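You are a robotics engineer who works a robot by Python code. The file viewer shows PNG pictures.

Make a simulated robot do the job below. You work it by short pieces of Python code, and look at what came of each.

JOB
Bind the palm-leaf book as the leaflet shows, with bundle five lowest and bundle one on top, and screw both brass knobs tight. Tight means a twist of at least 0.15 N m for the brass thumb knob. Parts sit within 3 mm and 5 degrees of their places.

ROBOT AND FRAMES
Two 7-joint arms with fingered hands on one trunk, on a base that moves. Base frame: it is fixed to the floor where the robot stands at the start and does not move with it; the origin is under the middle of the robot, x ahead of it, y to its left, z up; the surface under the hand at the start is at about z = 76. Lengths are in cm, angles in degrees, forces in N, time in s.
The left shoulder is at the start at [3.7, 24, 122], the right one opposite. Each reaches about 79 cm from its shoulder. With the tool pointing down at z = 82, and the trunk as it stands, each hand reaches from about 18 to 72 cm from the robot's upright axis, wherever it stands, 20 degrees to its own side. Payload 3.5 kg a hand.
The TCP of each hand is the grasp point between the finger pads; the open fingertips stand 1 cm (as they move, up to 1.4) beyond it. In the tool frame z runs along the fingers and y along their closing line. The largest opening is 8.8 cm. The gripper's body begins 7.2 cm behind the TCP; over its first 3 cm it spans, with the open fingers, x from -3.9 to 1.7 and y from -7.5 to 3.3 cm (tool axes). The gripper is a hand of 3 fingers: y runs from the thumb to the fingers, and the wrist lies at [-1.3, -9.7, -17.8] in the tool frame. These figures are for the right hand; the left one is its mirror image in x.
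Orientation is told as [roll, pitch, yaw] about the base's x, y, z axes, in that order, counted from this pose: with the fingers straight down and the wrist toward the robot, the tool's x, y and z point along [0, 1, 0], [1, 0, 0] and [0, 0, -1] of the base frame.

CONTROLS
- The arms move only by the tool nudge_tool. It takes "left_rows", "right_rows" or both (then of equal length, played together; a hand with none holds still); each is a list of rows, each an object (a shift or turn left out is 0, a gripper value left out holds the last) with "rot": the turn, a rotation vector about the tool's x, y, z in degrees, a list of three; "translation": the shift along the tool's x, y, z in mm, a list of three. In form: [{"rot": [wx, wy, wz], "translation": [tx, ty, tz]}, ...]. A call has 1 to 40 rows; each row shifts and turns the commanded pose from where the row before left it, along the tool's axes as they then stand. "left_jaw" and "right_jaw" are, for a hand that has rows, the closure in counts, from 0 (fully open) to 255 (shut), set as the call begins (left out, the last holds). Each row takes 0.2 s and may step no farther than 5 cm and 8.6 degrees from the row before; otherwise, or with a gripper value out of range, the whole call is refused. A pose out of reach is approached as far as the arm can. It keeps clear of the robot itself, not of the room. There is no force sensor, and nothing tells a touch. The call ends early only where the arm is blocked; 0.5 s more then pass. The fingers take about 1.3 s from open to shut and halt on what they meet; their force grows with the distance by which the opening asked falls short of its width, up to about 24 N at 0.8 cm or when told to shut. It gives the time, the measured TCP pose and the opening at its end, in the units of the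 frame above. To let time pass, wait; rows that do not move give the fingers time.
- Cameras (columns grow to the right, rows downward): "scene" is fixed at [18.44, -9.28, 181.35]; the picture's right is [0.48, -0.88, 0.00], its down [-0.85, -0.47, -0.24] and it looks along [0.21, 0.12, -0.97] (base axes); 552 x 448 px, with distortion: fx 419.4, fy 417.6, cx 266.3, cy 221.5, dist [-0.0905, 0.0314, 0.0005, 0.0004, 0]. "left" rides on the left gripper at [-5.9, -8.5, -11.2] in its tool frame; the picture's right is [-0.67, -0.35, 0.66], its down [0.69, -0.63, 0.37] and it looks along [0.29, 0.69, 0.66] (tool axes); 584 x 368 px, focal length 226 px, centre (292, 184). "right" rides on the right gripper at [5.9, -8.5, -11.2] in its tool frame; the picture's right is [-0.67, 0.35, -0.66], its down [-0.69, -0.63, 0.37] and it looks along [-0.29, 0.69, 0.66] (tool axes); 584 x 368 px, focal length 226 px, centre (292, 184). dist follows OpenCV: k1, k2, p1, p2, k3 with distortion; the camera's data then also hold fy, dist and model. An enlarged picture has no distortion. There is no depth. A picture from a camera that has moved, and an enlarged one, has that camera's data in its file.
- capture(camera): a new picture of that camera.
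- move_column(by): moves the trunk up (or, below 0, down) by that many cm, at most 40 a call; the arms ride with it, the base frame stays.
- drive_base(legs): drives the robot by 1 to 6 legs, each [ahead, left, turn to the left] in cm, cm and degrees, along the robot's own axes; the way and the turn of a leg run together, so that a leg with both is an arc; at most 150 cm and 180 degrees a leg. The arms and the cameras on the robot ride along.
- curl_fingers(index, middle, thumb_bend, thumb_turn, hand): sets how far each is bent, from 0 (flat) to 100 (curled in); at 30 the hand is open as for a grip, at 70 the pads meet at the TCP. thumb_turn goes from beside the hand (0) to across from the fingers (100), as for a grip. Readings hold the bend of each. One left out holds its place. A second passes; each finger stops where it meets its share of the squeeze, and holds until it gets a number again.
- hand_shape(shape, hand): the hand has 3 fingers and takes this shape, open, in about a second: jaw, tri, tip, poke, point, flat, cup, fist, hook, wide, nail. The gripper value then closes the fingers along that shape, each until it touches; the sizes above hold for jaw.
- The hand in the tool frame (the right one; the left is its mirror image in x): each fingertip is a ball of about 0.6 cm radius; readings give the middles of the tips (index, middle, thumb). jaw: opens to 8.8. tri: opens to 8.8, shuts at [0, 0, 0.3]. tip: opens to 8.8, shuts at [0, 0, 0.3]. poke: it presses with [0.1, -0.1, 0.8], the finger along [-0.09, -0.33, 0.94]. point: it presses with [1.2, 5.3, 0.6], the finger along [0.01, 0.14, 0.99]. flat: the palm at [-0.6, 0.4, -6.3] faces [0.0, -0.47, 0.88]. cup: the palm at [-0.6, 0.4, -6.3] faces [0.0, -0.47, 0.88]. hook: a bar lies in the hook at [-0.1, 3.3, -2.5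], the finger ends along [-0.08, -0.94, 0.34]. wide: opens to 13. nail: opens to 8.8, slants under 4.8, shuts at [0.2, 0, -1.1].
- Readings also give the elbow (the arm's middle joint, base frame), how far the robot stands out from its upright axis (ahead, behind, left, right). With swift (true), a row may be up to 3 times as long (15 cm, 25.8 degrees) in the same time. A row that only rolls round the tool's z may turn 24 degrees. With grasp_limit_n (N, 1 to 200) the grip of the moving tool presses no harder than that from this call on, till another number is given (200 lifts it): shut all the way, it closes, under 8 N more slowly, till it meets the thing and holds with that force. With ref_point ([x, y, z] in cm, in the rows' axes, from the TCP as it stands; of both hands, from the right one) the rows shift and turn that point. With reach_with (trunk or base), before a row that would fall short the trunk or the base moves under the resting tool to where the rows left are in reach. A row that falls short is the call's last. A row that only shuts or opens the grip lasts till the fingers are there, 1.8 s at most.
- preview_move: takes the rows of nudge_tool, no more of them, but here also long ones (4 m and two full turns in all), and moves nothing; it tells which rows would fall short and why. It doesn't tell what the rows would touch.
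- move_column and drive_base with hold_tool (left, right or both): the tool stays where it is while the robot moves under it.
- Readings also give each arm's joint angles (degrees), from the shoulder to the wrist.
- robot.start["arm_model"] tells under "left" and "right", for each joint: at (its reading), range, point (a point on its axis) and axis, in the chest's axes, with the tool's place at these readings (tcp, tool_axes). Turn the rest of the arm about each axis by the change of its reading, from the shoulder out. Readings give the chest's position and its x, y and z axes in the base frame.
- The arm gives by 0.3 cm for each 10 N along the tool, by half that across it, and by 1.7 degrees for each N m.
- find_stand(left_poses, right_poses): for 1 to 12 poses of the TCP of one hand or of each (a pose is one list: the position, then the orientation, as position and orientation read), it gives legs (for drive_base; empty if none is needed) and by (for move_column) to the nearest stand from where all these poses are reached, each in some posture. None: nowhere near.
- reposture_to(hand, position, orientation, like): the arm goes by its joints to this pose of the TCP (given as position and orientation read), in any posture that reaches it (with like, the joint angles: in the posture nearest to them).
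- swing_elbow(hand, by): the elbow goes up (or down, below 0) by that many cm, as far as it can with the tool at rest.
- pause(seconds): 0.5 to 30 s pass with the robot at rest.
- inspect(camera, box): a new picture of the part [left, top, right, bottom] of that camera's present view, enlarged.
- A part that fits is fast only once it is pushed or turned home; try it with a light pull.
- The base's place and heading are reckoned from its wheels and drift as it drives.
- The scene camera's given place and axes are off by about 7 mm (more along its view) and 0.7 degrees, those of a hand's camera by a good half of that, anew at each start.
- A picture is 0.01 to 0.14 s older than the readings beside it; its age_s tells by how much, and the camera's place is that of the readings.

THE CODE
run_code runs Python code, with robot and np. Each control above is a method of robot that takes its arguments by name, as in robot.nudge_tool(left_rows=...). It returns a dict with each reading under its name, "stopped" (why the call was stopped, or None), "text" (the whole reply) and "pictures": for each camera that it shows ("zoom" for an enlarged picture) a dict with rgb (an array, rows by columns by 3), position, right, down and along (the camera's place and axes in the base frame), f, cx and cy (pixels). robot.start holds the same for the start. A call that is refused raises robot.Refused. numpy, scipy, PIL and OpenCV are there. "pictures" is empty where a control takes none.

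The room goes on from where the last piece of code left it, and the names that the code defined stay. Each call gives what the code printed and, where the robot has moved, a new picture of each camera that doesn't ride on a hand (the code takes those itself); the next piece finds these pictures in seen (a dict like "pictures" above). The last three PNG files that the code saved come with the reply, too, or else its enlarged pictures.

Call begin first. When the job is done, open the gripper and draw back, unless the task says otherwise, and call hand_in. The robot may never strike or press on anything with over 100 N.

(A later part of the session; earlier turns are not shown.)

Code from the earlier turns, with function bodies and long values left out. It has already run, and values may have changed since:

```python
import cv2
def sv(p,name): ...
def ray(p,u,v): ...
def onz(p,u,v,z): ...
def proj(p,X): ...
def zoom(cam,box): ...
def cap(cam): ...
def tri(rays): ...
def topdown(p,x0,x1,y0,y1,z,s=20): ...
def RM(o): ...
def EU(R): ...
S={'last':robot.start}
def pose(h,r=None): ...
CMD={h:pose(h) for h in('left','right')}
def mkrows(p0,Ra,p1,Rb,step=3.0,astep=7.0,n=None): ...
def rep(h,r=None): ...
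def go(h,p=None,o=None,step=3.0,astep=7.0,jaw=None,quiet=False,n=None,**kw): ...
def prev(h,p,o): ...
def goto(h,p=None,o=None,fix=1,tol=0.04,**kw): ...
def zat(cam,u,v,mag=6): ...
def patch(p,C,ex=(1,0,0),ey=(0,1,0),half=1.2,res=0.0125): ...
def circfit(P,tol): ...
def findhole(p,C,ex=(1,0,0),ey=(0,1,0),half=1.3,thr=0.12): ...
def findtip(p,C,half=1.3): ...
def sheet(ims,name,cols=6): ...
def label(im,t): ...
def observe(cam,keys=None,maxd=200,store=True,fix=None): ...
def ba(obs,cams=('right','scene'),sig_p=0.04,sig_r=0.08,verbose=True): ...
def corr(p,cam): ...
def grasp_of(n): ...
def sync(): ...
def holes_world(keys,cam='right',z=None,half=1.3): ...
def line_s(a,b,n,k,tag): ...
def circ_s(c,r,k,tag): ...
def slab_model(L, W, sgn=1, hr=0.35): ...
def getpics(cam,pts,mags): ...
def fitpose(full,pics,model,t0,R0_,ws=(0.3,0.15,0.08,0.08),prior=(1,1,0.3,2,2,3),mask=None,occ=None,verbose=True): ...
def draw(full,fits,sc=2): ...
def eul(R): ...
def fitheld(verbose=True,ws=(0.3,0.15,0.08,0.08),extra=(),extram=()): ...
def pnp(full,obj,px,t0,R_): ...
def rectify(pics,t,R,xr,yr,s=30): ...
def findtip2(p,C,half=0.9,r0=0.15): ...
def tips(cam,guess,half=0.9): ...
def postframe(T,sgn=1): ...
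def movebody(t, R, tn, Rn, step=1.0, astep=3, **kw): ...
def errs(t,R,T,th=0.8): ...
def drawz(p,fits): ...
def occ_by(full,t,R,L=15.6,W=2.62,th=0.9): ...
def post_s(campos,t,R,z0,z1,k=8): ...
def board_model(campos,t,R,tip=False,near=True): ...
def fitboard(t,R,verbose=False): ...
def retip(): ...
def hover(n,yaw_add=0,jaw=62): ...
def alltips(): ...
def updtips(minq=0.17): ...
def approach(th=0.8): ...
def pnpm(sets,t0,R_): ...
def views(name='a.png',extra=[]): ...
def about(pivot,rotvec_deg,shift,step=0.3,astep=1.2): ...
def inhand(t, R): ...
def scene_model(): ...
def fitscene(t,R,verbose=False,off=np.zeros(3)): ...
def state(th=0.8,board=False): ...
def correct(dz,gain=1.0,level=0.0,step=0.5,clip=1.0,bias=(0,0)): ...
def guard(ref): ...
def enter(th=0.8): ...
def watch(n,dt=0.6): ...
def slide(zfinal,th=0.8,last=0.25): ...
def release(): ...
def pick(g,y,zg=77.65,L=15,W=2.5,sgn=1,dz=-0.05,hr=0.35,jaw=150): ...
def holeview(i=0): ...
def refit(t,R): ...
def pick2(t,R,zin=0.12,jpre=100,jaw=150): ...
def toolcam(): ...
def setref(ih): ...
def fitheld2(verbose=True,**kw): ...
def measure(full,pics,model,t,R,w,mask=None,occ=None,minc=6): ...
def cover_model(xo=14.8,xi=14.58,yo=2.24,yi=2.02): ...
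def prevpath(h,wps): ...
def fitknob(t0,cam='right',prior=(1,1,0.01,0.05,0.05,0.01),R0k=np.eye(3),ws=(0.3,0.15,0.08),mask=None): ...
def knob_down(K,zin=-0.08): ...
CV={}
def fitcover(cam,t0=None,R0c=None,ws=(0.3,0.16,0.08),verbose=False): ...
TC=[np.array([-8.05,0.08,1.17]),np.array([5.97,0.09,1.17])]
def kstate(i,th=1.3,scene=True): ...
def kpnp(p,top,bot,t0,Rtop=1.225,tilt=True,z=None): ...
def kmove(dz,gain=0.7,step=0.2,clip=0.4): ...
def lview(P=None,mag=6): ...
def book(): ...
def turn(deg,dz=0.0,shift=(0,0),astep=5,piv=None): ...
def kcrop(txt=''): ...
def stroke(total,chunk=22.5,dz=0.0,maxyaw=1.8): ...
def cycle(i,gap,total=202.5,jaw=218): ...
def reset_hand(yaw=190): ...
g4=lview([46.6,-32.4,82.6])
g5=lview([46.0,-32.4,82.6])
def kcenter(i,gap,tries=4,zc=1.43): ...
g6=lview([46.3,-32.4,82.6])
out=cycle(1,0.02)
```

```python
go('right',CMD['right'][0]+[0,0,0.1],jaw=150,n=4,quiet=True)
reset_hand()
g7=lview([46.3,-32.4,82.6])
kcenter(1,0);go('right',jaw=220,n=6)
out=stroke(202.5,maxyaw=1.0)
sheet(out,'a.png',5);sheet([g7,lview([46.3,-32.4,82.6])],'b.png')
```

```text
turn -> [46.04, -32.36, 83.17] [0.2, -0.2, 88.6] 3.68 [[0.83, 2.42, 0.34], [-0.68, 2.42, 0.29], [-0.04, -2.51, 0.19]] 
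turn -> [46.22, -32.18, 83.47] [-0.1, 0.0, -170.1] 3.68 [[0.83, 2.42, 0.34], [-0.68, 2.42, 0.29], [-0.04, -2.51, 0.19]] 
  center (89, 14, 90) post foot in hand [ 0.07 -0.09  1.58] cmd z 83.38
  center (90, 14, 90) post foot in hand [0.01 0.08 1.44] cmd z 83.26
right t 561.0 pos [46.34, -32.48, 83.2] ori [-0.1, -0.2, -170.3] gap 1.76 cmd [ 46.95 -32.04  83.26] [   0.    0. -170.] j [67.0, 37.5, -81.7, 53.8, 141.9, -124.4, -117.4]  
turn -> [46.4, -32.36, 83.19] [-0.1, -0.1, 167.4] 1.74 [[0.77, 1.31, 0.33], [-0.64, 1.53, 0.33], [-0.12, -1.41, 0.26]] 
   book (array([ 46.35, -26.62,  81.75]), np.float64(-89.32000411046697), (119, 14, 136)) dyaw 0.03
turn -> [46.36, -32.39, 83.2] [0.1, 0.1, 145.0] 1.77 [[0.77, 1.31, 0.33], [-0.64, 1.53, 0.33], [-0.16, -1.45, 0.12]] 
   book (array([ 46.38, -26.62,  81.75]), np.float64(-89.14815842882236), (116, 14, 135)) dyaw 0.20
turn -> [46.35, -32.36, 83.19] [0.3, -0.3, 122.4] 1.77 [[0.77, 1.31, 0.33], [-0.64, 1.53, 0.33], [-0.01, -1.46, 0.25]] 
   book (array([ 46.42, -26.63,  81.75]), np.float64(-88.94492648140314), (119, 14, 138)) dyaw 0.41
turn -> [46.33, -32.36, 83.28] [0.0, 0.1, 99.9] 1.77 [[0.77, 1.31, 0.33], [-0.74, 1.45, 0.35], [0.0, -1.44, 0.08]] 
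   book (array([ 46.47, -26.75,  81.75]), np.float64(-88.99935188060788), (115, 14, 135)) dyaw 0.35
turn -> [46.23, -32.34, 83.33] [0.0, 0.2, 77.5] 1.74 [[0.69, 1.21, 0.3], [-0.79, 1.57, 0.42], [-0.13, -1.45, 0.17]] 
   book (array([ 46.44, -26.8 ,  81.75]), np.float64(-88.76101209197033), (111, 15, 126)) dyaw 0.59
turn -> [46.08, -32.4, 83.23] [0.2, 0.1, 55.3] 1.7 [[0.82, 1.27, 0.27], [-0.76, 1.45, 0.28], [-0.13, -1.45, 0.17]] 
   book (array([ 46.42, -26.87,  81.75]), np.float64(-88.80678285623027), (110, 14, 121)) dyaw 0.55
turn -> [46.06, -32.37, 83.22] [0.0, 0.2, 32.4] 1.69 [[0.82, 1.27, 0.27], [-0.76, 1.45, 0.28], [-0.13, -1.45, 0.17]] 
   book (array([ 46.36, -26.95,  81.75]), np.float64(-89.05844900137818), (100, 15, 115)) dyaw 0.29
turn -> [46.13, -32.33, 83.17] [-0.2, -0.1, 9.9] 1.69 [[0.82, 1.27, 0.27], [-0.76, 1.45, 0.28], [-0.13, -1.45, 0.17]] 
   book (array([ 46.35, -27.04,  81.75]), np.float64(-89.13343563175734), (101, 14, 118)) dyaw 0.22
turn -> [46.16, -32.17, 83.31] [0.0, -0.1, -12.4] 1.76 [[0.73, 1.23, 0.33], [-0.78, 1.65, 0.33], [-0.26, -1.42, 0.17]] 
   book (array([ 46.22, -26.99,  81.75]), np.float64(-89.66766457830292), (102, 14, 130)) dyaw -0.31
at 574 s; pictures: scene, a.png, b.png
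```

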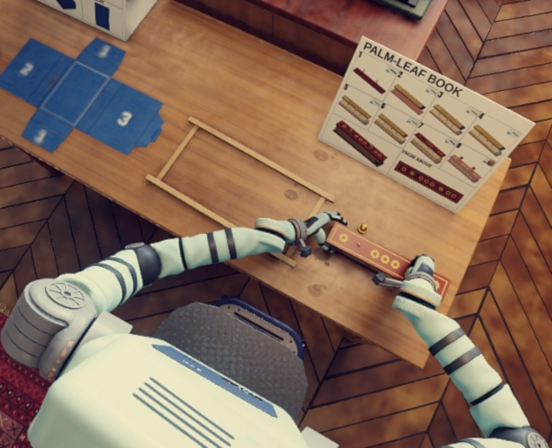

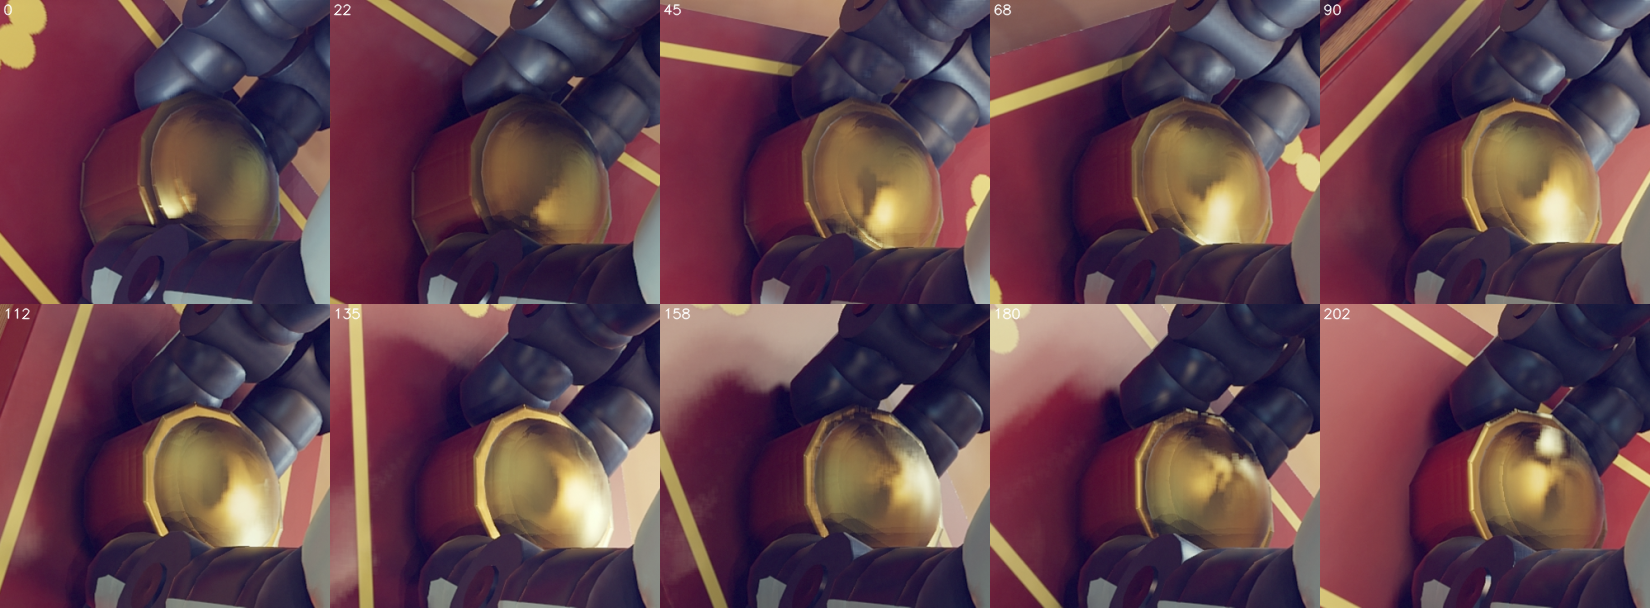

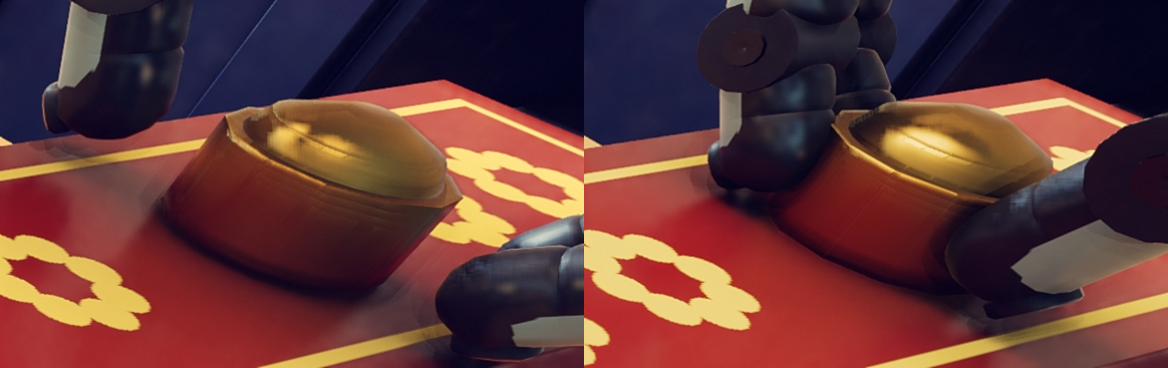

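```python
go('right',CMD['right'][0]+[0,0,0.1],jaw=150,n=4,quiet=True)
reset_hand()
g8=lview([46.3,-32.4,82.6]);print(book())
kcenter(1,0,zc=1.38);go('right',jaw=220,n=6)
out=stroke(202.5,maxyaw=1.0)
sheet(out,'a.png',5);sheet([g8,lview([46.3,-32.4,82.6])],'b.png')
```

```text
turn -> [46.14, -32.35, 83.44] [0.0, -0.2, 88.7] 3.68 [[0.7, 2.42, 0.27], [-0.81, 2.41, 0.33], [-0.04, -2.51, 0.17]] 
turn -> [46.35, -32.15, 83.52] [0.2, 0.2, -169.6] 3.68 [[0.7, 2.42, 0.27], [-0.81, 2.41, 0.33], [-0.04, -2.51, 0.17]] 
(array([ 46.22, -27.  ,  81.75]), np.float64(-89.5450017423922), (117, 14, 133))
  center (90, 14, 90) post foot in hand [0.38 0.17 1.79] cmd z 83.46
  center (87, 14, 88) post foot in hand [0.02 0.12 1.4 ] cmd z 83.16
right t 584.8 pos [46.29, -32.51, 83.17] ori [0.2, 0.1, -169.9] gap 1.8 cmd [ 46.93 -32.33  83.16] [   0.    0. -170.] j [67.4, 37.9, -83.1, 54.1, 141.7, -123.3, -118.2]  
turn -> [46.33, -32.57, 83.2] [0.2, 0.0, 167.6] 1.91 [[0.87, 1.51, 0.32], [-0.75, 1.3, 0.25], [-0.16, -1.44, 0.2]] 
   book (array([ 46.22, -26.99,  81.75]), np.float64(-89.54404443977724), (116, 14, 133)) dyaw 0.02
turn -> [46.37, -32.62, 83.22] [0.3, -0.3, 145.3] 1.8 [[0.87, 1.51, 0.32], [-0.84, 1.42, 0.21], [0.0, -1.39, 0.19]] 
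   book (array([ 46.23, -27.  ,  81.75]), np.float64(-89.61416275917946), (118, 14, 135)) dyaw -0.05
turn -> [46.29, -32.47, 83.4] [0.1, -0.1, 122.3] 1.48 [[0.69, 1.35, 0.36], [-0.75, 1.21, 0.18], [-0.02, -1.04, 0.14]] 
   book (array([ 46.06, -27.01,  81.75]), np.float64(-89.85973134895403), (121, 14, 137)) dyaw -0.29
turn -> [46.19, -32.69, 83.32] [-0.1, 0.2, 99.9] 1.31 [[0.7, 1.23, 0.27], [-0.69, 1.3, 0.24], [-0.29, -1.03, 0.23]] 
   book (array([ 46.03, -27.05,  81.75]), np.float64(-90.46114561446413), (113, 14, 138)) dyaw -0.90
turn -> [46.11, -32.61, 83.38] [0.1, 0.1, 77.5] 1.13 [[0.86, 1.25, 0.33], [-0.83, 1.04, 0.26], [-0.2, -1.07, 0.3]] 
   book (array([ 45.93, -27.02,  81.75]), np.float64(-90.70861886911439), (108, 14, 133)) dyaw -1.14
at 592 s; pictures: scene, a.png, b.png
```

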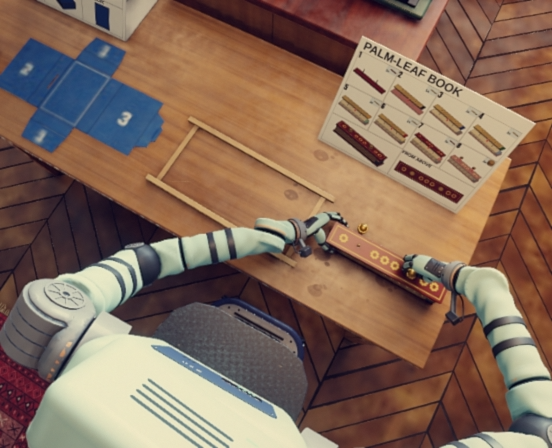

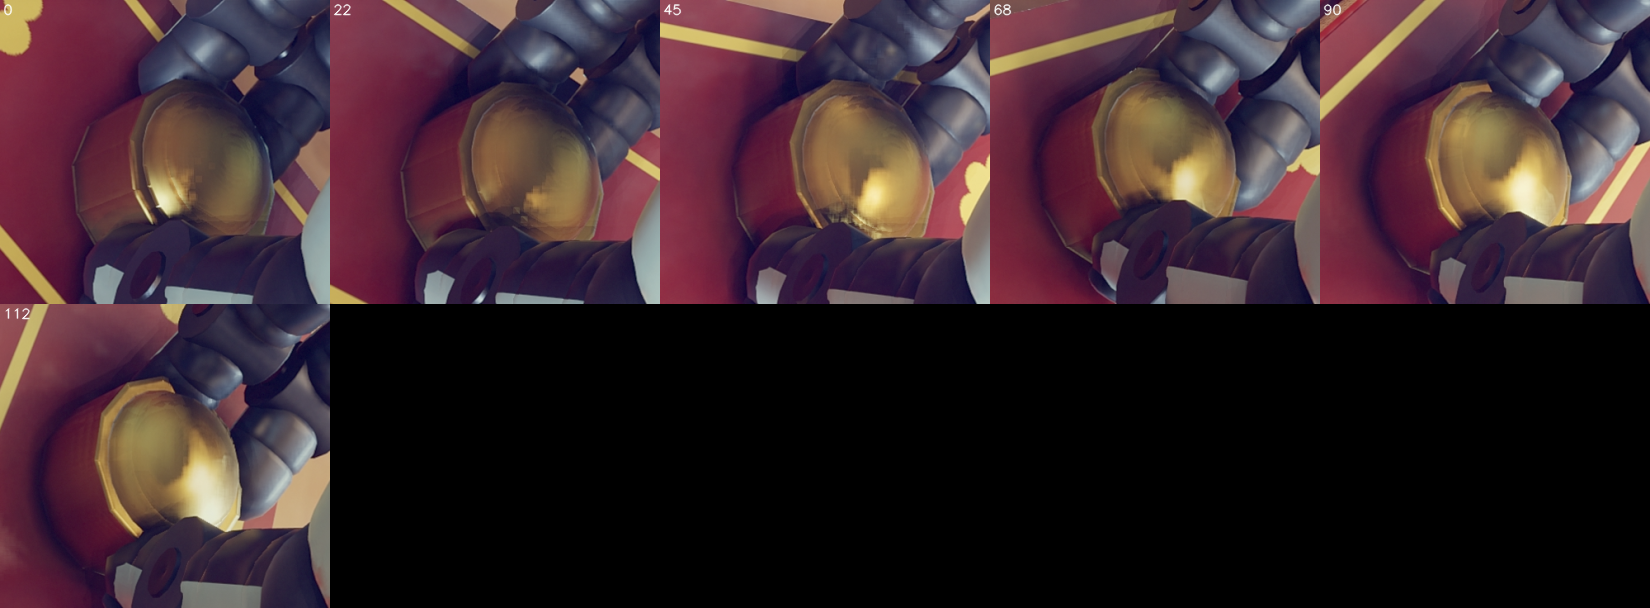

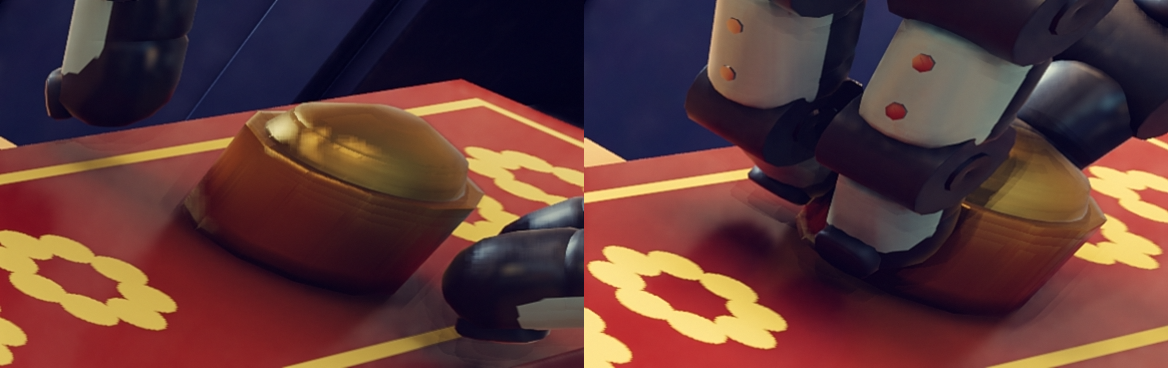

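```python
go('right',jaw=150,n=4,quiet=True)
reset_hand(175)
print(book())
def foot(i):
    t,R,q,full,pics,f=fitcover('right');CV['right']=(t,R)
    pt,Rt=toolcam();return Rt.T@(t+R@np.r_[TC[i][:2],0]-pt),tuple(int(a) for a in q)
ims=[]
for k in range(4):
    ih,q=foot(1);print(ih,q,'cmd z %.2f'%CMD['right'][0][2],S['last']['right_position'],S['last']['right_fingertips'])
    ims.append(lview([46.2,-32.6,82.6],4))
    if k<3:
        pc,Rc=CMD['right'];go('right',pc+Rc@np.array([0.6*ih[0],0.6*(ih[1]-0.05),min(0.25,ih[2]-1.0)]),step=0.15,quiet=True)
sheet(ims,'a.png',2)
```

```text
turn -> [46.29, -32.77, 83.29] [0.0, 0.2, 126.2] 3.62 [[0.75, 2.45, 0.24], [-0.8, 2.36, 0.3], [0.02, -2.43, 0.16]] 
turn -> [46.2, -32.44, 83.27] [0.2, 0.1, 175.1] 3.62 [[0.75, 2.45, 0.24], [-0.8, 2.36, 0.3], [0.02, -2.43, 0.16]] 
(array([ 45.92, -27.01,  81.75]), np.float64(-90.75674633947263), (118, 14, 133))
[0.02 0.38 1.46] (115, 28, 116) cmd z 83.26 [46.2, -32.44, 83.27] [[0.75, 2.45, 0.24], [-0.8, 2.36, 0.3], [0.02, -2.43, 0.16]]
[-0.01  0.22  1.36] (112, 26, 112) cmd z 83.01 [46.09, -32.49, 83.16] [[0.69, 2.27, 0.33], [-0.75, 2.33, 0.29], [0.02, -2.43, 0.16]]
[0.01 0.04 1.36] (112, 26, 112) cmd z 82.76 [45.96, -32.71, 83.13] [[0.69, 2.27, 0.24], [-0.75, 2.33, 0.29], [0.02, -2.51, 0.17]]
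[0.06 0.05 1.35] (111, 26, 112) cmd z 82.51 [46.0, -32.66, 83.11] [[0.73, 2.51, 0.33], [-0.7, 2.4, 0.35], [0.02, -2.51, 0.17]]
at 601 s; pictures: scene, a.png
```

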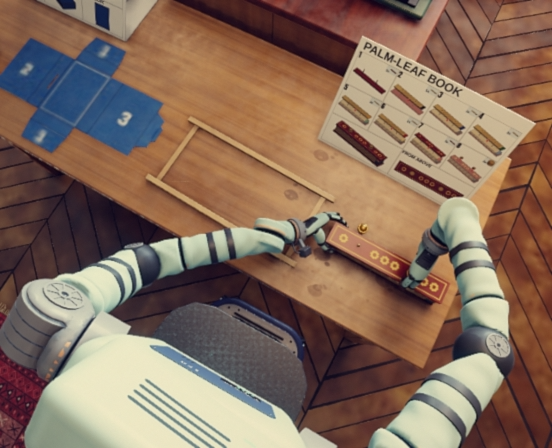

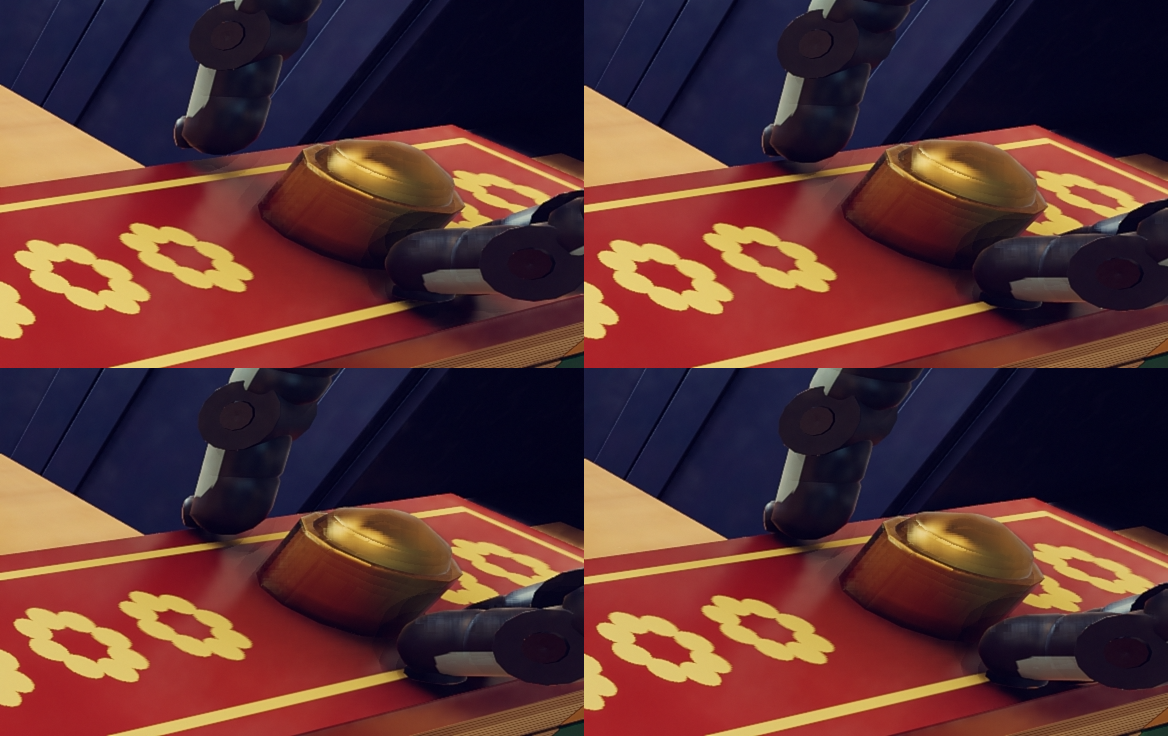

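```python
p=CMD['right'][0].copy();p[2]=83.13;go('right',p,step=0.3)
go('left',jaw=148,n=5);print(S['last']['left_fingertips']);print(book())
def kphase(i,cam='right'):
    t,R,q,full,pics,f=fitcover(cam);CV[cam]=(t,R)
    k0=t+R@np.r_[TC[i][:2],1.36];u,v=proj(full,k0)[0];z=corr(zat(cam,u,v),cam)
    im,n,res=patch(z,k0,ex=R[:,0],ey=R[:,1],half=1.7,res=0.008)
    L=cv2.GaussianBlur(np.log(im.astype(np.float32)+12),(0,0),1.5)
    gx=np.stack([cv2.Sobel(L[...,c],cv2.CV_32F,1,0) for c in range(3)],-1);gy=np.stack([cv2.Sobel(L[...,c],cv2.CV_32F,0,1) for c in range(3)],-1)
    def sc(x):
        cx,cy,ph,rr=x;a=np.radians(ph+15+30*np.arange(12))[:,None];s=np.linspace(-0.28,0.28,9)[None,:]
        X=(cx+rr*np.cos(a)-s*np.sin(a))/res+(n-1)/2;Y=(cy+rr*np.sin(a)+s*np.cos(a))/res+(n-1)/2
        X=X.astype(np.float32);Y=Y.astype(np.float32)
        g=cv2.remap(gx,X,Y,cv2.INTER_LINEAR)*np.cos(a)[...,None]+cv2.remap(gy,X,Y,cv2.INTER_LINEAR)*np.sin(a)[...,None]
        return np.sqrt(np.linalg.norm(g.mean(1),axis=1)).sum()
    from scipy.optimize import minimize
    c=sorted(((sc((cx,cy,ph,rr)),(cx,cy,ph,rr)) for cx in np.arange(-.2,.21,.025) for cy in np.arange(-.2,.21,.025) for ph in np.arange(0,30,3.75) for rr in(1.16,1.19)),reverse=True)
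    best=None
    for s0,x0 in c[:6]:
        s=minimize(lambda y:-sc(np.array(x0)+y*[.01,.01,1,.01]),np.zeros(4),method='Nelder-Mead',options=dict(initial_simplex=np.vstack([np.zeros(4),np.eye(4)*1.5]),xatol=0.05,fatol=1e-3))
        if best is None or s.fun<best[0]:best=(s.fun,np.array(x0)+s.x*[.01,.01,1,.01])
    cx,cy,ph,rr=best[1];vis=(255*(im/255.)**0.7).astype(np.uint8)
    for k in range(12):
        a=np.radians(ph+30*k);Rr=rr/np.cos(np.radians(15))
        cv2.line(vis,(int((cx+(Rr+.04)*np.cos(a))/res+n/2),int((cy+(Rr+.04)*np.sin(a))/res+n/2)),(int((cx+(Rr+.2)*np.cos(a))/res+n/2),int((cy+(Rr+.2)*np.sin(a))/res+n/2)),(0,255,0),1)
    print(f'  phase {ph%30:.1f} centre {cx:.2f} {cy:.2f} r {rr:.2f} score {-best[0]:.1f}')
    return ph%30,label(vis[::-1].copy(),f'{ph%30:.1f}')
ph,v0=kphase(1)
turn(-45,astep=8);ph,v1=kphase(1)
turn(-45,astep=8);ph,v2=kphase(1)
sheet([v0,v1,v2],'a.png')
```

```text
right t 602.3 pos [46.01, -32.67, 83.29] ori [0.1, -0.1, 175.0] gap 3.62 cmd [ 46.64 -32.34  83.13] [  0.   0. 175.] j [64.0, 39.8, -76.3, 53.4, 144.2, -122.9, -107.6]  
left t 604.0 pos [46.28, -13.58, 79.03] ori [-49.9, 0.2, 1.2] gap 4.13 cmd [ 46.34 -13.71  79.14] [-50.   0.   1.] j [25.0, 10.8, -46.2, 77.9, 23.7, -29.7, 78.4]  
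[[-0.55, 2.72, 0.31], [0.96, 2.73, 0.4], [-0.03, -3.01, 0.26]]
(array([ 45.91, -27.01,  81.75]), np.float64(-90.98561696414257), (117, 14, 134))
  phase 24.2 centre -0.00 -0.10 r 1.21 score 15.1
turn -> [45.77, -32.59, 83.13] [0.2, 0.2, 130.2] 3.7 [[0.61, 2.41, 0.28], [-0.76, 2.42, 0.3], [0.02, -2.51, 0.17]] 
  phase 24.9 centre 0.00 -0.14 r 1.22 score 16.8
turn -> [45.85, -32.73, 83.16] [0.0, -0.1, 85.0] 3.68 [[0.61, 2.41, 0.28], [-0.76, 2.42, 0.3], [0.02, -2.51, 0.17]] 
  phase 23.7 centre 0.08 -0.19 r 1.22 score 15.7
at 607 s; pictures: scene, a.png
```

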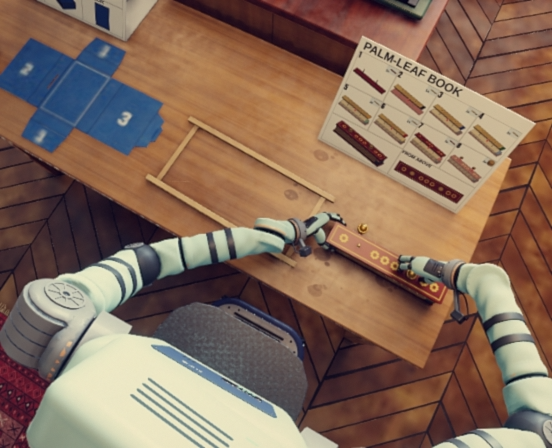

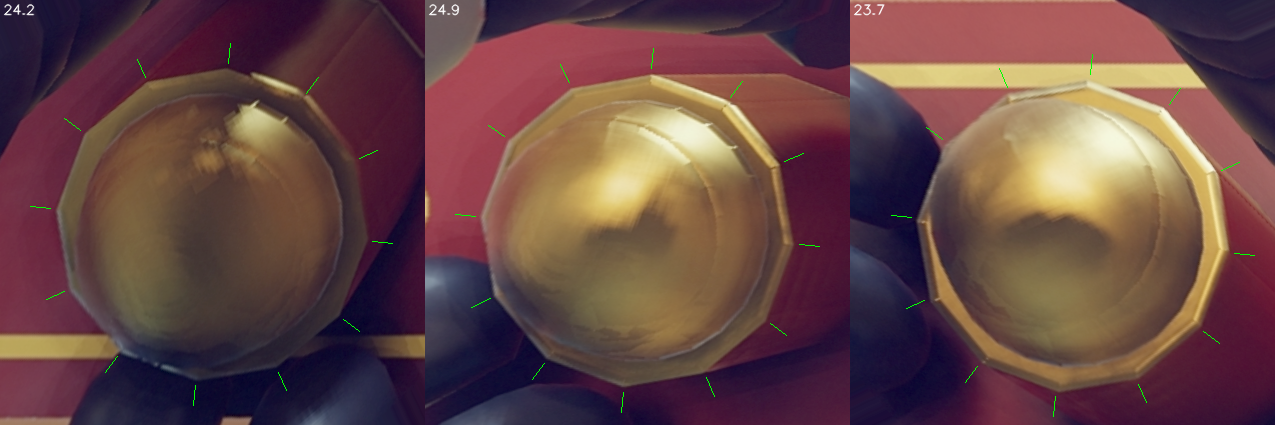

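```python
TC[1]=np.array([6.0,-0.04,1.17])
def kcenter(i,gap=0,tries=4,zc=1.42):
    for j in range(tries):
        ih,q=foot(i)
        print('  center',q,'post foot in hand',ih,'cmd z %.2f'%CMD['right'][0][2])
        d=ih-np.array([0,0.06,zc])
        if np.abs(d[:2]).max()<0.1 and abs(d[2])<0.06:break
        assert np.abs(d).max()<1.5
        if j==tries-1:break
        pc,Rc=CMD['right'];p=pc+Rc@(d*0.75);p[2]=max(p[2],83.08);go('right',p,step=0.3,quiet=True)
turn(45,astep=8,dz=0.1)
kcenter(1)
def twist(i,steps=4,d=10,jaw=222):
    ph,v=kphase(i);ims=[v];cr=[]
    go('right',jaw=jaw,n=5);print(S['last']['right_fingertips']);cr.append(kcrop('0'))
    for k in range(steps):
        turn(-d,astep=5);ph,v=kphase(i);ims.append(v);cr.append(kcrop(str(d*(k+1))))
        if S['last']['right_finger_gap']<1.5:break
    return ims,cr
ims,cr=twist(1)
print(book())
sheet([cv2.resize(i,(330,330)) for i in ims],'a.png',5);sheet(cr,'b.png',5);sheet([lview([46,-32.6,82.6])],'c.png')
```

```text
turn -> [45.82, -32.72, 83.37] [0.0, 0.1, 129.8] 3.68 [[0.61, 2.41, 0.28], [-0.76, 2.42, 0.3], [0.02, -2.51, 0.17]] 
  center (46, 14, 46) post foot in hand [0.16 0.12 1.52] cmd z 83.23
  center (46, 14, 46) post foot in hand [0.14 0.07 1.41] cmd z 83.16
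  center (46, 14, 48) post foot in hand [0.01 0.03 1.4 ] cmd z 83.16
  phase 24.3 centre -0.04 -0.01 r 1.22 score 16.7
right t 611.4 pos [45.65, -32.68, 83.21] ori [0.0, 0.1, 129.9] gap 1.66 cmd [ 46.39 -32.51  83.16] [  0.   0. 130.] j [58.2, 50.8, -72.9, 62.4, 146.8, -95.8, -88.0]  
[[0.81, 1.53, 0.36], [-0.67, 1.46, 0.44], [-0.01, -1.82, 0.25]]
turn -> [45.66, -32.68, 83.21] [0.1, 0.2, 120.2] 1.55 [[0.79, 1.39, 0.41], [-0.67, 1.46, 0.44], [-0.3, -1.7, 0.26]] 
  phase 17.7 centre -0.08 -0.03 r 1.22 score 15.1
turn -> [45.66, -32.66, 83.21] [0.2, -0.1, 110.3] 1.46 [[0.69, 1.41, 0.43], [-0.76, 1.39, 0.36], [-0.49, -1.65, 0.35]] 
  phase 7.8 centre -0.06 -0.03 r 1.22 score 14.8
(array([ 45.85, -27.12,  81.75]), np.float64(-91.15253361051388), (118, 14, 137))
at 613 s; pictures: scene, a.png, b.png, c.png
```

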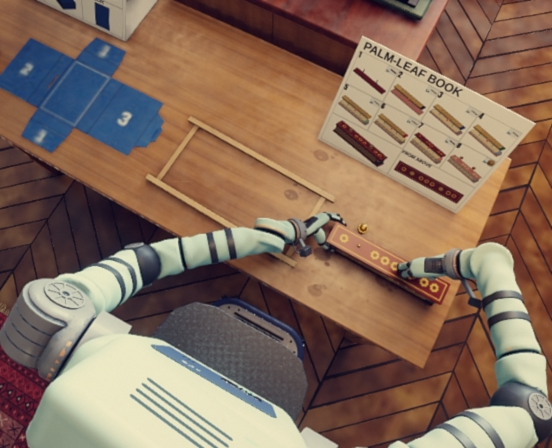

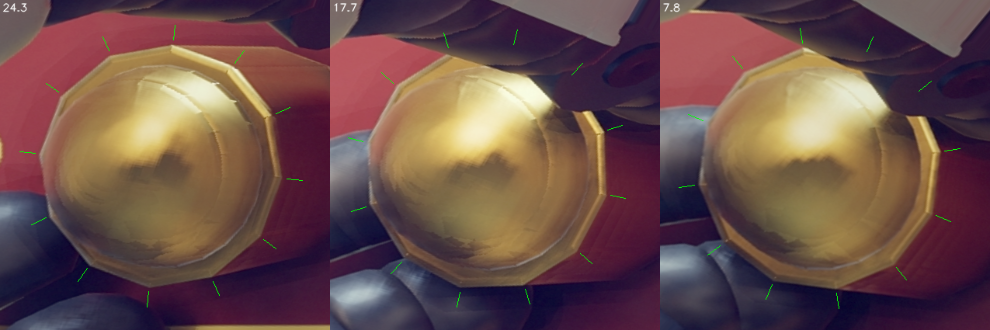

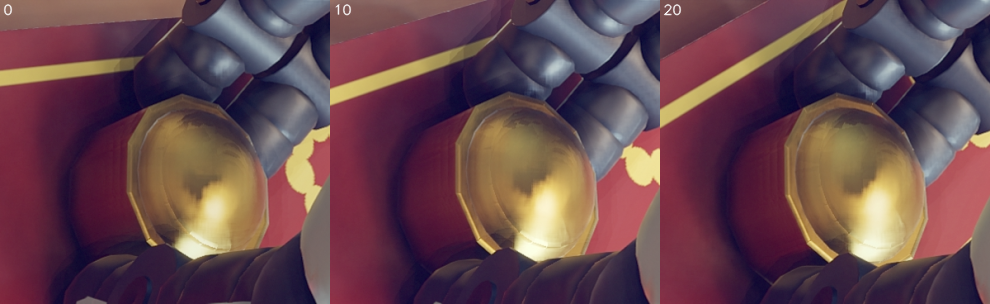

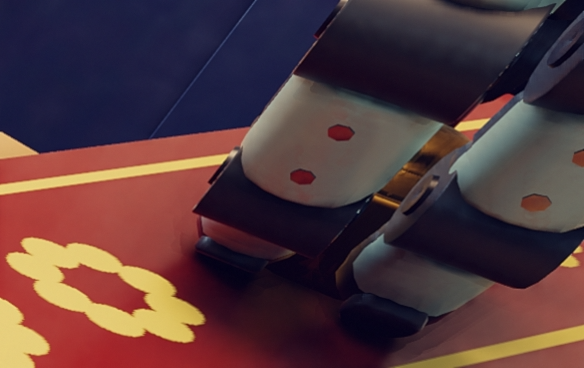

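```python
ims=[];cr=[]
for k in range(4):
    turn(-10,astep=5);ph,v=kphase(1);ims.append(v);cr.append(kcrop(str(30+10*k)))
    if S['last']['right_finger_gap']<1.15:break
print(book())
sheet([cv2.resize(i,(330,330)) for i in ims]+cr,'a.png',len(ims));sheet([lview([46,-32.6,82.6])],'c.png')
```

```text
turn -> [45.52, -32.79, 83.22] [0.2, -0.1, 99.9] 1.4 [[0.8, 1.51, 0.4], [-0.7, 1.52, 0.42], [-0.55, -1.57, 0.29]] 
  phase 0.5 centre -0.02 -0.07 r 1.21 score 14.5
turn -> [45.48, -32.78, 83.24] [0.1, 0.1, 90.0] 1.45 [[0.8, 1.51, 0.4], [-0.7, 1.52, 0.42], [-0.57, -1.56, 0.06]] 
  phase 22.8 centre -0.08 -0.08 r 1.21 score 14.7
turn -> [45.52, -32.78, 83.22] [0.0, 0.3, 80.0] 1.45 [[0.8, 1.51, 0.4], [-0.7, 1.52, 0.42], [-0.57, -1.56, 0.06]] 
  phase 13.4 centre -0.06 -0.08 r 1.21 score 14.8
turn -> [45.49, -32.77, 83.23] [0.1, 0.0, 70.0] 1.44 [[0.79, 1.34, 0.41], [-0.7, 1.52, 0.42], [-0.57, -1.56, 0.06]] 
  phase 4.9 centre -0.11 -0.10 r 1.21 score 15.4
(array([ 45.73, -27.18,  81.75]), np.float64(-91.5632281427981), (112, 14, 125))
at 617 s; pictures: scene, a.png, c.png
```

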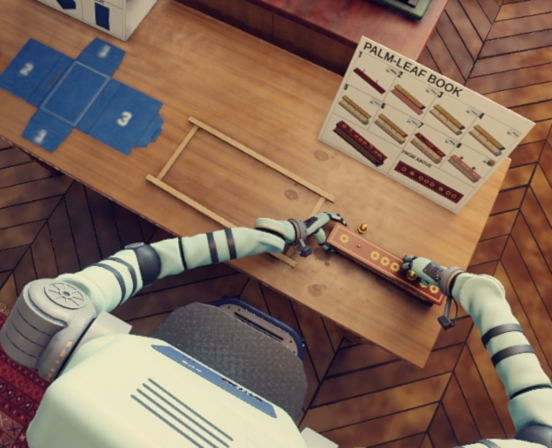

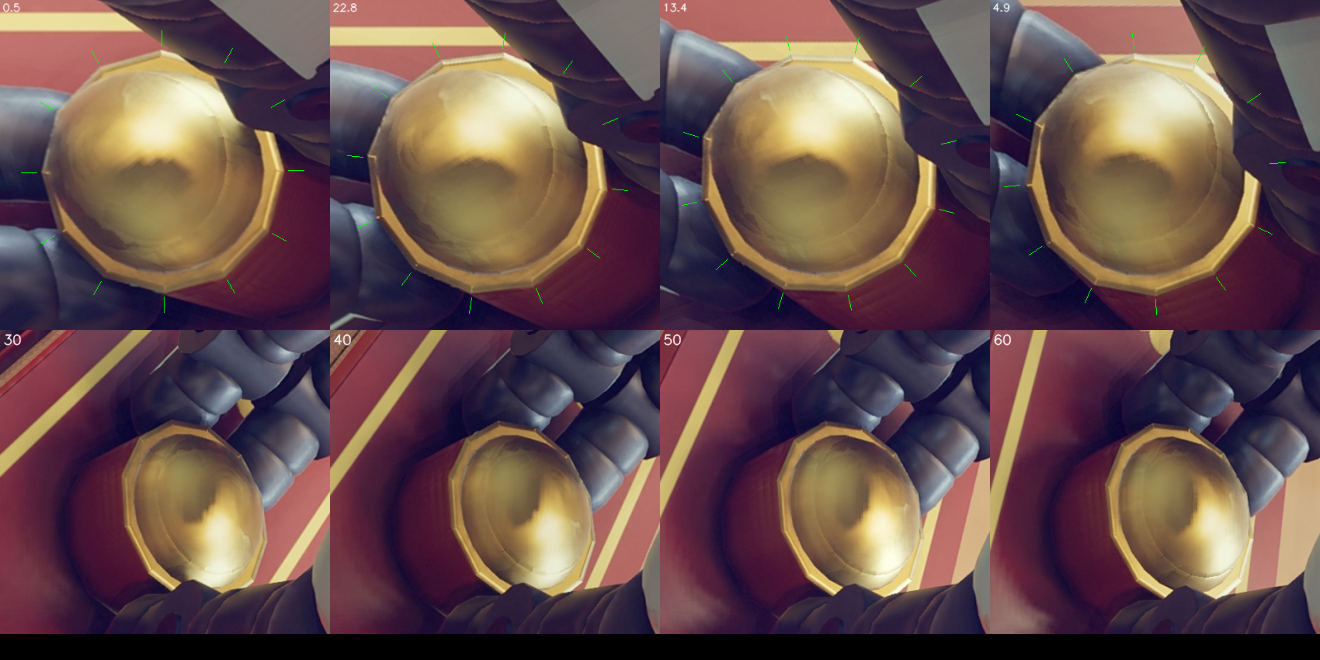

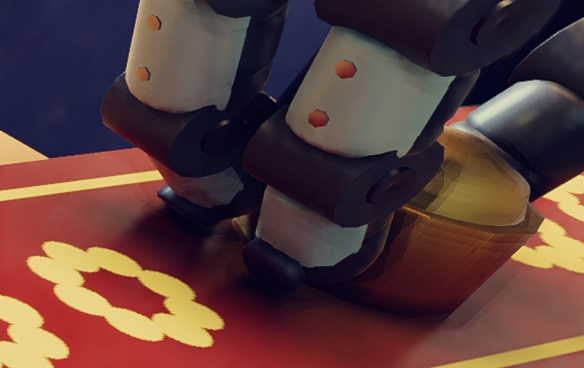

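```python
def tighten(i,yaw0=150,steps=9,d=12,jaw=222,zc=1.42,mingap=1.15,**kw):
    go('right',CMD['right'][0]+[0,0,0.08],jaw=150,n=4,quiet=True)
    ph,v=kphase(i)
    reset_hand(yaw0);kcenter(i,zc=zc)
    ph,v=kphase(i);ims=[v];adv=[]
    go('right',jaw=jaw,n=5,**kw);print(S['last']['right_fingertips']);cr=[kcrop('0')]
    for k in range(steps):
        turn(-d,astep=6);p2,v=kphase(i);a=(ph-p2+8)%30-8;ph=p2;adv.append(round(a,1));ims.append(v);cr.append(kcrop(f'{d*(k+1)} adv {a:.1f}'))
        if S['last']['right_finger_gap']<mingap or S['last']['stopped']:break
        if len(adv)>1 and adv[-1]+adv[-2]<0.25*2*d:break
    print('advance',adv,'sum %.1f'%sum(adv),book())
    sheet(cr,'a.png',5);sheet([cv2.resize(i,(300,300)) for i in ims],'b.png',5)
    return adv
adv=tighten(1)
```

```text
phase 3.8 centre -0.01 -0.08 r 1.21 score 15.7
turn -> [45.58, -32.66, 83.4] [-0.1, 0.0, 109.9] 3.58 [[0.62, 2.4, 0.35], [-0.72, 2.42, 0.3], [-0.04, -2.54, 0.26]] 
turn -> [45.62, -32.67, 83.41] [0.0, 0.1, 149.9] 3.58 [[0.62, 2.4, 0.35], [-0.72, 2.42, 0.3], [-0.04, -2.54, 0.26]] 
  center (78, 18, 80) post foot in hand [0.04 0.04 1.7 ] cmd z 83.34
  center (75, 16, 76) post foot in hand [0.   0.08 1.47] cmd z 83.14
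  phase 4.4 centre -0.05 0.00 r 1.22 score 16.8
right t 624.8 pos [45.53, -32.82, 83.09] ori [0.0, 0.0, 150.0] gap 1.61 cmd [ 46.41 -32.51  83.14] [  0.   0. 150.] j [61.0, 45.4, -74.0, 56.6, 147.1, -110.2, -96.5]  
[[0.78, 1.39, 0.36], [-0.69, 1.72, 0.38], [-0.08, -1.54, 0.27]]
turn -> [45.52, -32.99, 83.22] [0.2, -0.2, 138.1] 1.53 [[0.78, 1.39, 0.36], [-0.69, 1.72, 0.38], [-0.15, -1.71, 0.32]] 
  phase 28.2 centre -0.04 -0.02 r 1.21 score 13.8
turn -> [45.53, -32.99, 83.21] [0.2, 0.0, 126.4] 1.52 [[0.76, 1.29, 0.38], [-0.77, 1.73, 0.37], [-0.15, -1.71, 0.32]] 
  phase 18.8 centre -0.05 -0.03 r 1.22 score 13.2
turn -> [45.57, -32.95, 83.2] [0.1, -0.1, 114.1] 1.55 [[0.76, 1.29, 0.38], [-0.65, 1.78, 0.42], [-0.37, -1.58, 0.34]] 
  phase 8.1 centre -0.06 -0.04 r 1.22 score 13.5
turn -> [45.53, -32.91, 83.2] [0.3, -0.1, 102.1] 1.55 [[0.76, 1.29, 0.38], [-0.65, 1.78, 0.42], [-0.29, -1.75, 0.34]] 
  phase 26.0 centre -0.04 -0.06 r 1.21 score 12.7
turn -> [45.56, -32.86, 83.21] [0.1, 0.2, 89.9] 1.54 [[0.76, 1.29, 0.38], [-0.65, 1.78, 0.42], [-0.4, -1.74, 0.38]] 
  phase 16.5 centre 0.03 -0.08 r 1.21 score 12.4
turn -> [45.5, -32.81, 83.23] [0.2, -0.2, 78.1] 1.49 [[0.82, 1.17, 0.39], [-0.79, 1.86, 0.44], [-0.55, -1.74, 0.32]] 
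  phase 7.1 centre 0.05 -0.08 r 1.22 score 12.5
turn -> [45.47, -32.52, 83.14] [0.1, 0.0, 66.3] 1.58 [[0.84, 1.16, 0.37], [-0.79, 1.86, 0.44], [-0.51, -1.63, 0.17]] 
  phase 0.5 centre 0.04 -0.09 r 1.21 score 14.0
turn -> [45.44, -32.54, 83.15] [0.2, 0.0, 54.0] 1.59 [[0.77, 1.32, 0.29], [-0.75, 1.97, 0.35], [-0.51, -1.63, 0.17]] 
  phase 19.9 centre 0.01 -0.09 r 1.21 score 14.1
turn -> [45.48, -32.51, 83.17] [-0.1, 0.0, 42.1] 1.5 [[0.88, 1.3, 0.46], [-0.72, 1.93, 0.45], [-0.74, -1.47, 0.08]] 
  phase 10.0 centre -0.08 -0.11 r 1.21 score 14.1
advance [np.float64(6.2), np.float64(9.4), np.float64(10.7), np.float64(12.1), np.float64(9.6), np.float64(9.4), np.float64(6.6), np.float64(10.6), np.float64(9.9)] sum 84.5 (array([ 46.05, -27.3 ,  81.75]), np.float64(-90.48892964112606), (102, 14, 117))
at 632 s; pictures: scene, a.png, b.png
```

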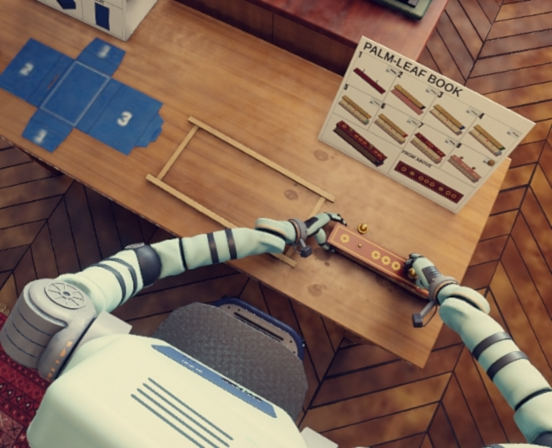

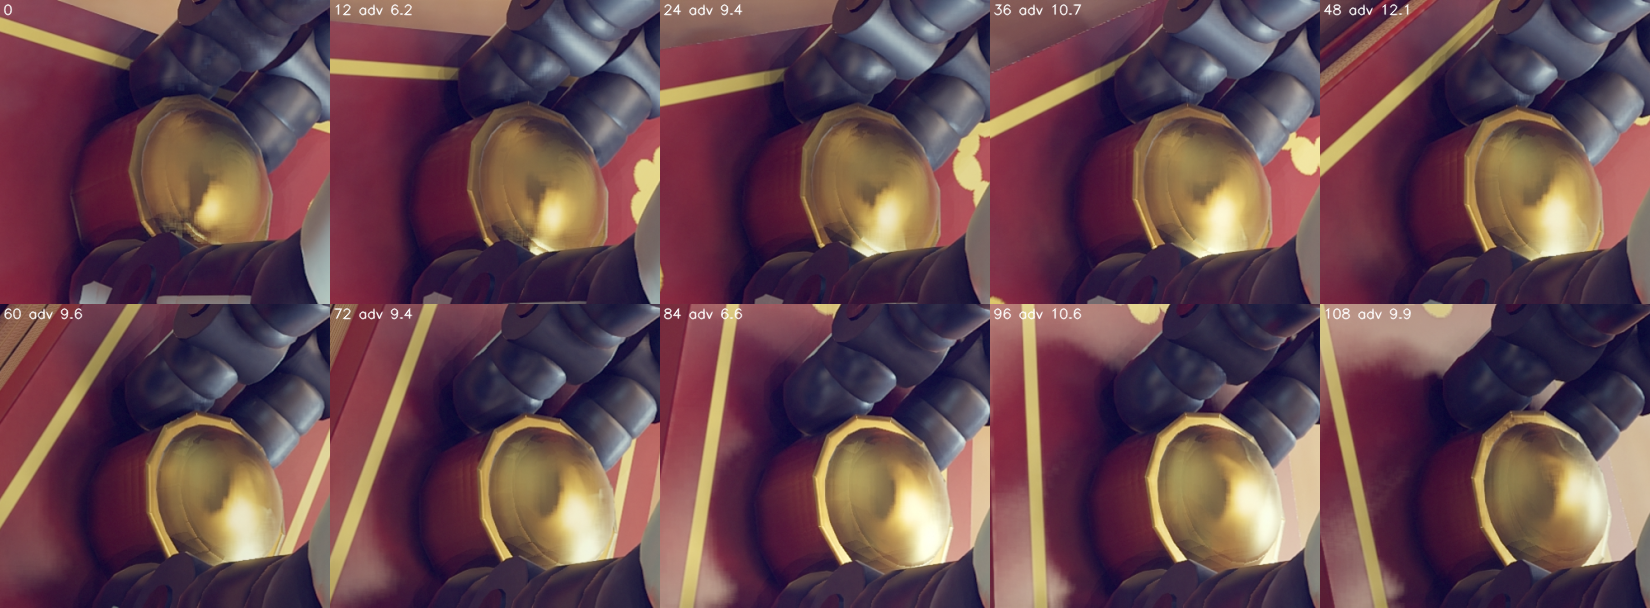

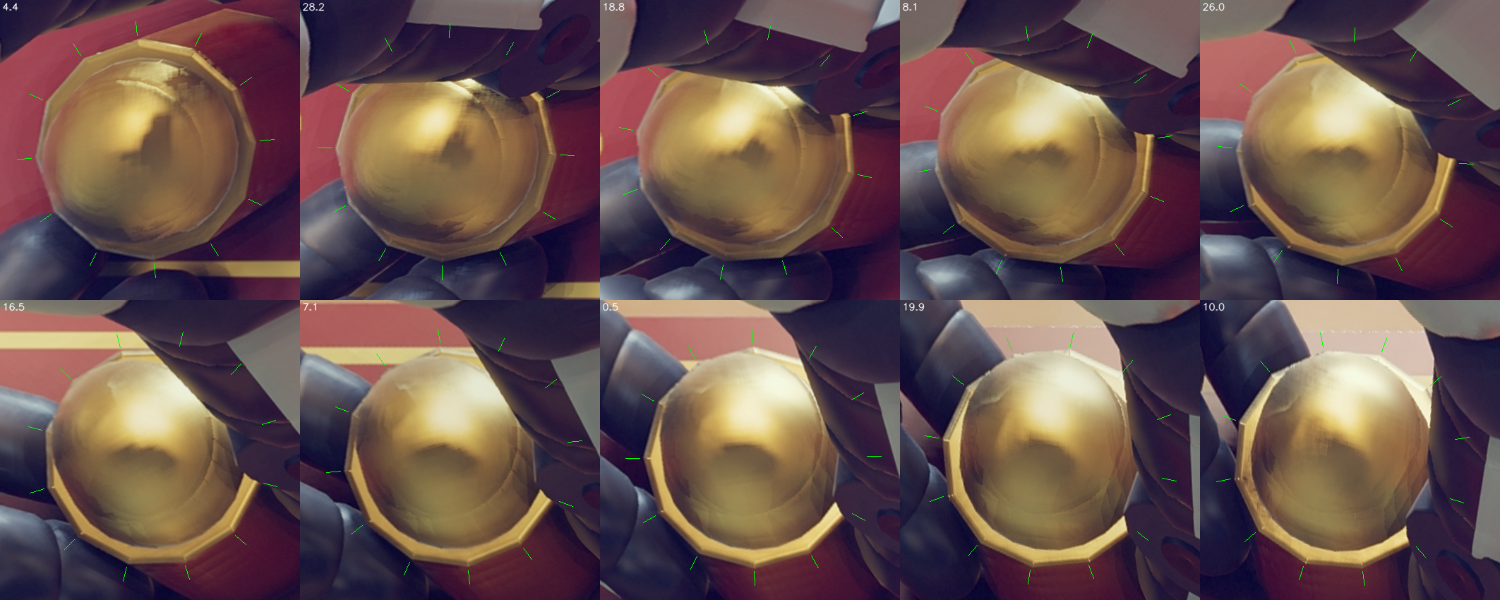

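```python
adv=tighten(1,yaw0=160,steps=9,zc=1.44)
sheet([lview([46,-32.8,82.6])],'c.png')
```

```text
phase 9.1 centre -0.10 -0.08 r 1.19 score 16.0
turn -> [45.61, -32.88, 83.32] [-0.2, -0.2, 101.1] 3.4 [[0.72, 2.41, 0.4], [-0.71, 2.32, 0.32], [0.02, -2.43, 0.34]] 
turn -> [45.53, -32.81, 83.31] [0.2, 0.0, 160.0] 3.4 [[0.72, 2.41, 0.4], [-0.71, 2.32, 0.32], [0.02, -2.43, 0.34]] 
  center (109, 28, 109) post foot in hand [-0.09 -0.25  1.52] cmd z 83.32
  center (104, 26, 107) post foot in hand [-0.   -0.1   1.44] cmd z 83.26
  center (103, 26, 105) post foot in hand [-0.04  0.02  1.46] cmd z 83.25
  phase 9.5 centre -0.05 0.01 r 1.21 score 15.4
right t 641.0 pos [46.08, -32.91, 83.24] ori [0.3, 0.0, 159.9] gap 1.57 cmd [ 46.78 -32.55  83.25] [  0.   0. 160.] j [64.0, 42.9, -78.3, 53.7, 148.2, -114.4, -102.6]  
[[0.81, 1.49, 0.35], [-0.68, 1.6, 0.43], [-0.04, -1.57, 0.37]]
turn -> [45.93, -33.09, 83.21] [0.2, -0.3, 148.1] 1.48 [[0.89, 1.24, 0.27], [-0.67, 1.84, 0.42], [-0.28, -1.58, 0.27]] 
  phase 9.0 centre -0.05 -0.01 r 1.21 score 13.6
turn -> [45.78, -32.98, 83.25] [0.1, -0.3, 136.4] 1.48 [[0.9, 1.22, 0.33], [-0.67, 1.84, 0.42], [-0.4, -1.71, 0.27]] 
  phase 1.0 centre -0.04 -0.02 r 1.21 score 13.7
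turn -> [45.74, -32.98, 83.26] [0.1, 0.0, 124.5] 1.55 [[0.8, 1.33, 0.36], [-0.67, 1.84, 0.42], [-0.44, -1.68, 0.27]] 
  phase 25.2 centre -0.05 -0.03 r 1.21 score 13.8
turn -> [45.81, -32.86, 83.22] [0.4, -0.2, 112.4] 1.54 [[0.8, 1.33, 0.36], [-0.67, 1.84, 0.42], [-0.68, -1.73, 0.17]] 
  phase 16.2 centre -0.07 -0.05 r 1.22 score 13.6
turn -> [45.83, -32.87, 83.28] [0.1, -0.2, 100.1] 1.54 [[0.8, 1.33, 0.36], [-0.67, 1.84, 0.42], [-0.85, -1.54, 0.18]] 
  phase 7.8 centre -0.04 -0.07 r 1.21 score 13.9
turn -> [45.88, -32.86, 83.29] [0.4, -0.1, 87.9] 1.51 [[0.8, 1.33, 0.36], [-0.67, 1.64, 0.37], [-0.92, -1.59, 0.2]] 
  phase 4.8 centre 0.03 -0.08 r 1.21 score 13.3
turn -> [45.93, -32.87, 83.3] [0.1, -0.2, 76.3] 1.51 [[0.8, 1.33, 0.36], [-0.67, 1.64, 0.37], [-1.08, -1.55, 0.23]] 
  phase 0.4 centre 0.03 -0.10 r 1.19 score 13.4
turn -> [45.93, -32.78, 83.41] [0.0, -0.2, 64.4] 1.54 [[0.65, 1.3, 0.33], [-0.69, 1.78, 0.39], [-1.08, -1.55, 0.23]] 
  phase 25.8 centre 0.05 -0.09 r 1.21 score 15.0
turn -> [45.91, -32.73, 83.41] [-0.1, -0.3, 52.0] 1.53 [[0.76, 1.27, 0.32], [-0.56, 1.77, 0.4], [-0.88, -1.45, 0.25]] 
  phase 22.0 centre 0.01 -0.10 r 1.21 score 14.5
advance [np.float64(0.5), np.float64(8.0), np.float64(5.8), np.float64(8.9), np.float64(8.4), np.float64(3.0), np.float64(4.4), np.float64(4.6), np.float64(3.8)] sum 47.4 (array([ 46.28, -27.3 ,  81.75]), np.float64(-89.6072854726385), (105, 15, 116))
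at 648 s; pictures: scene, a.png, b.png, c.png
```

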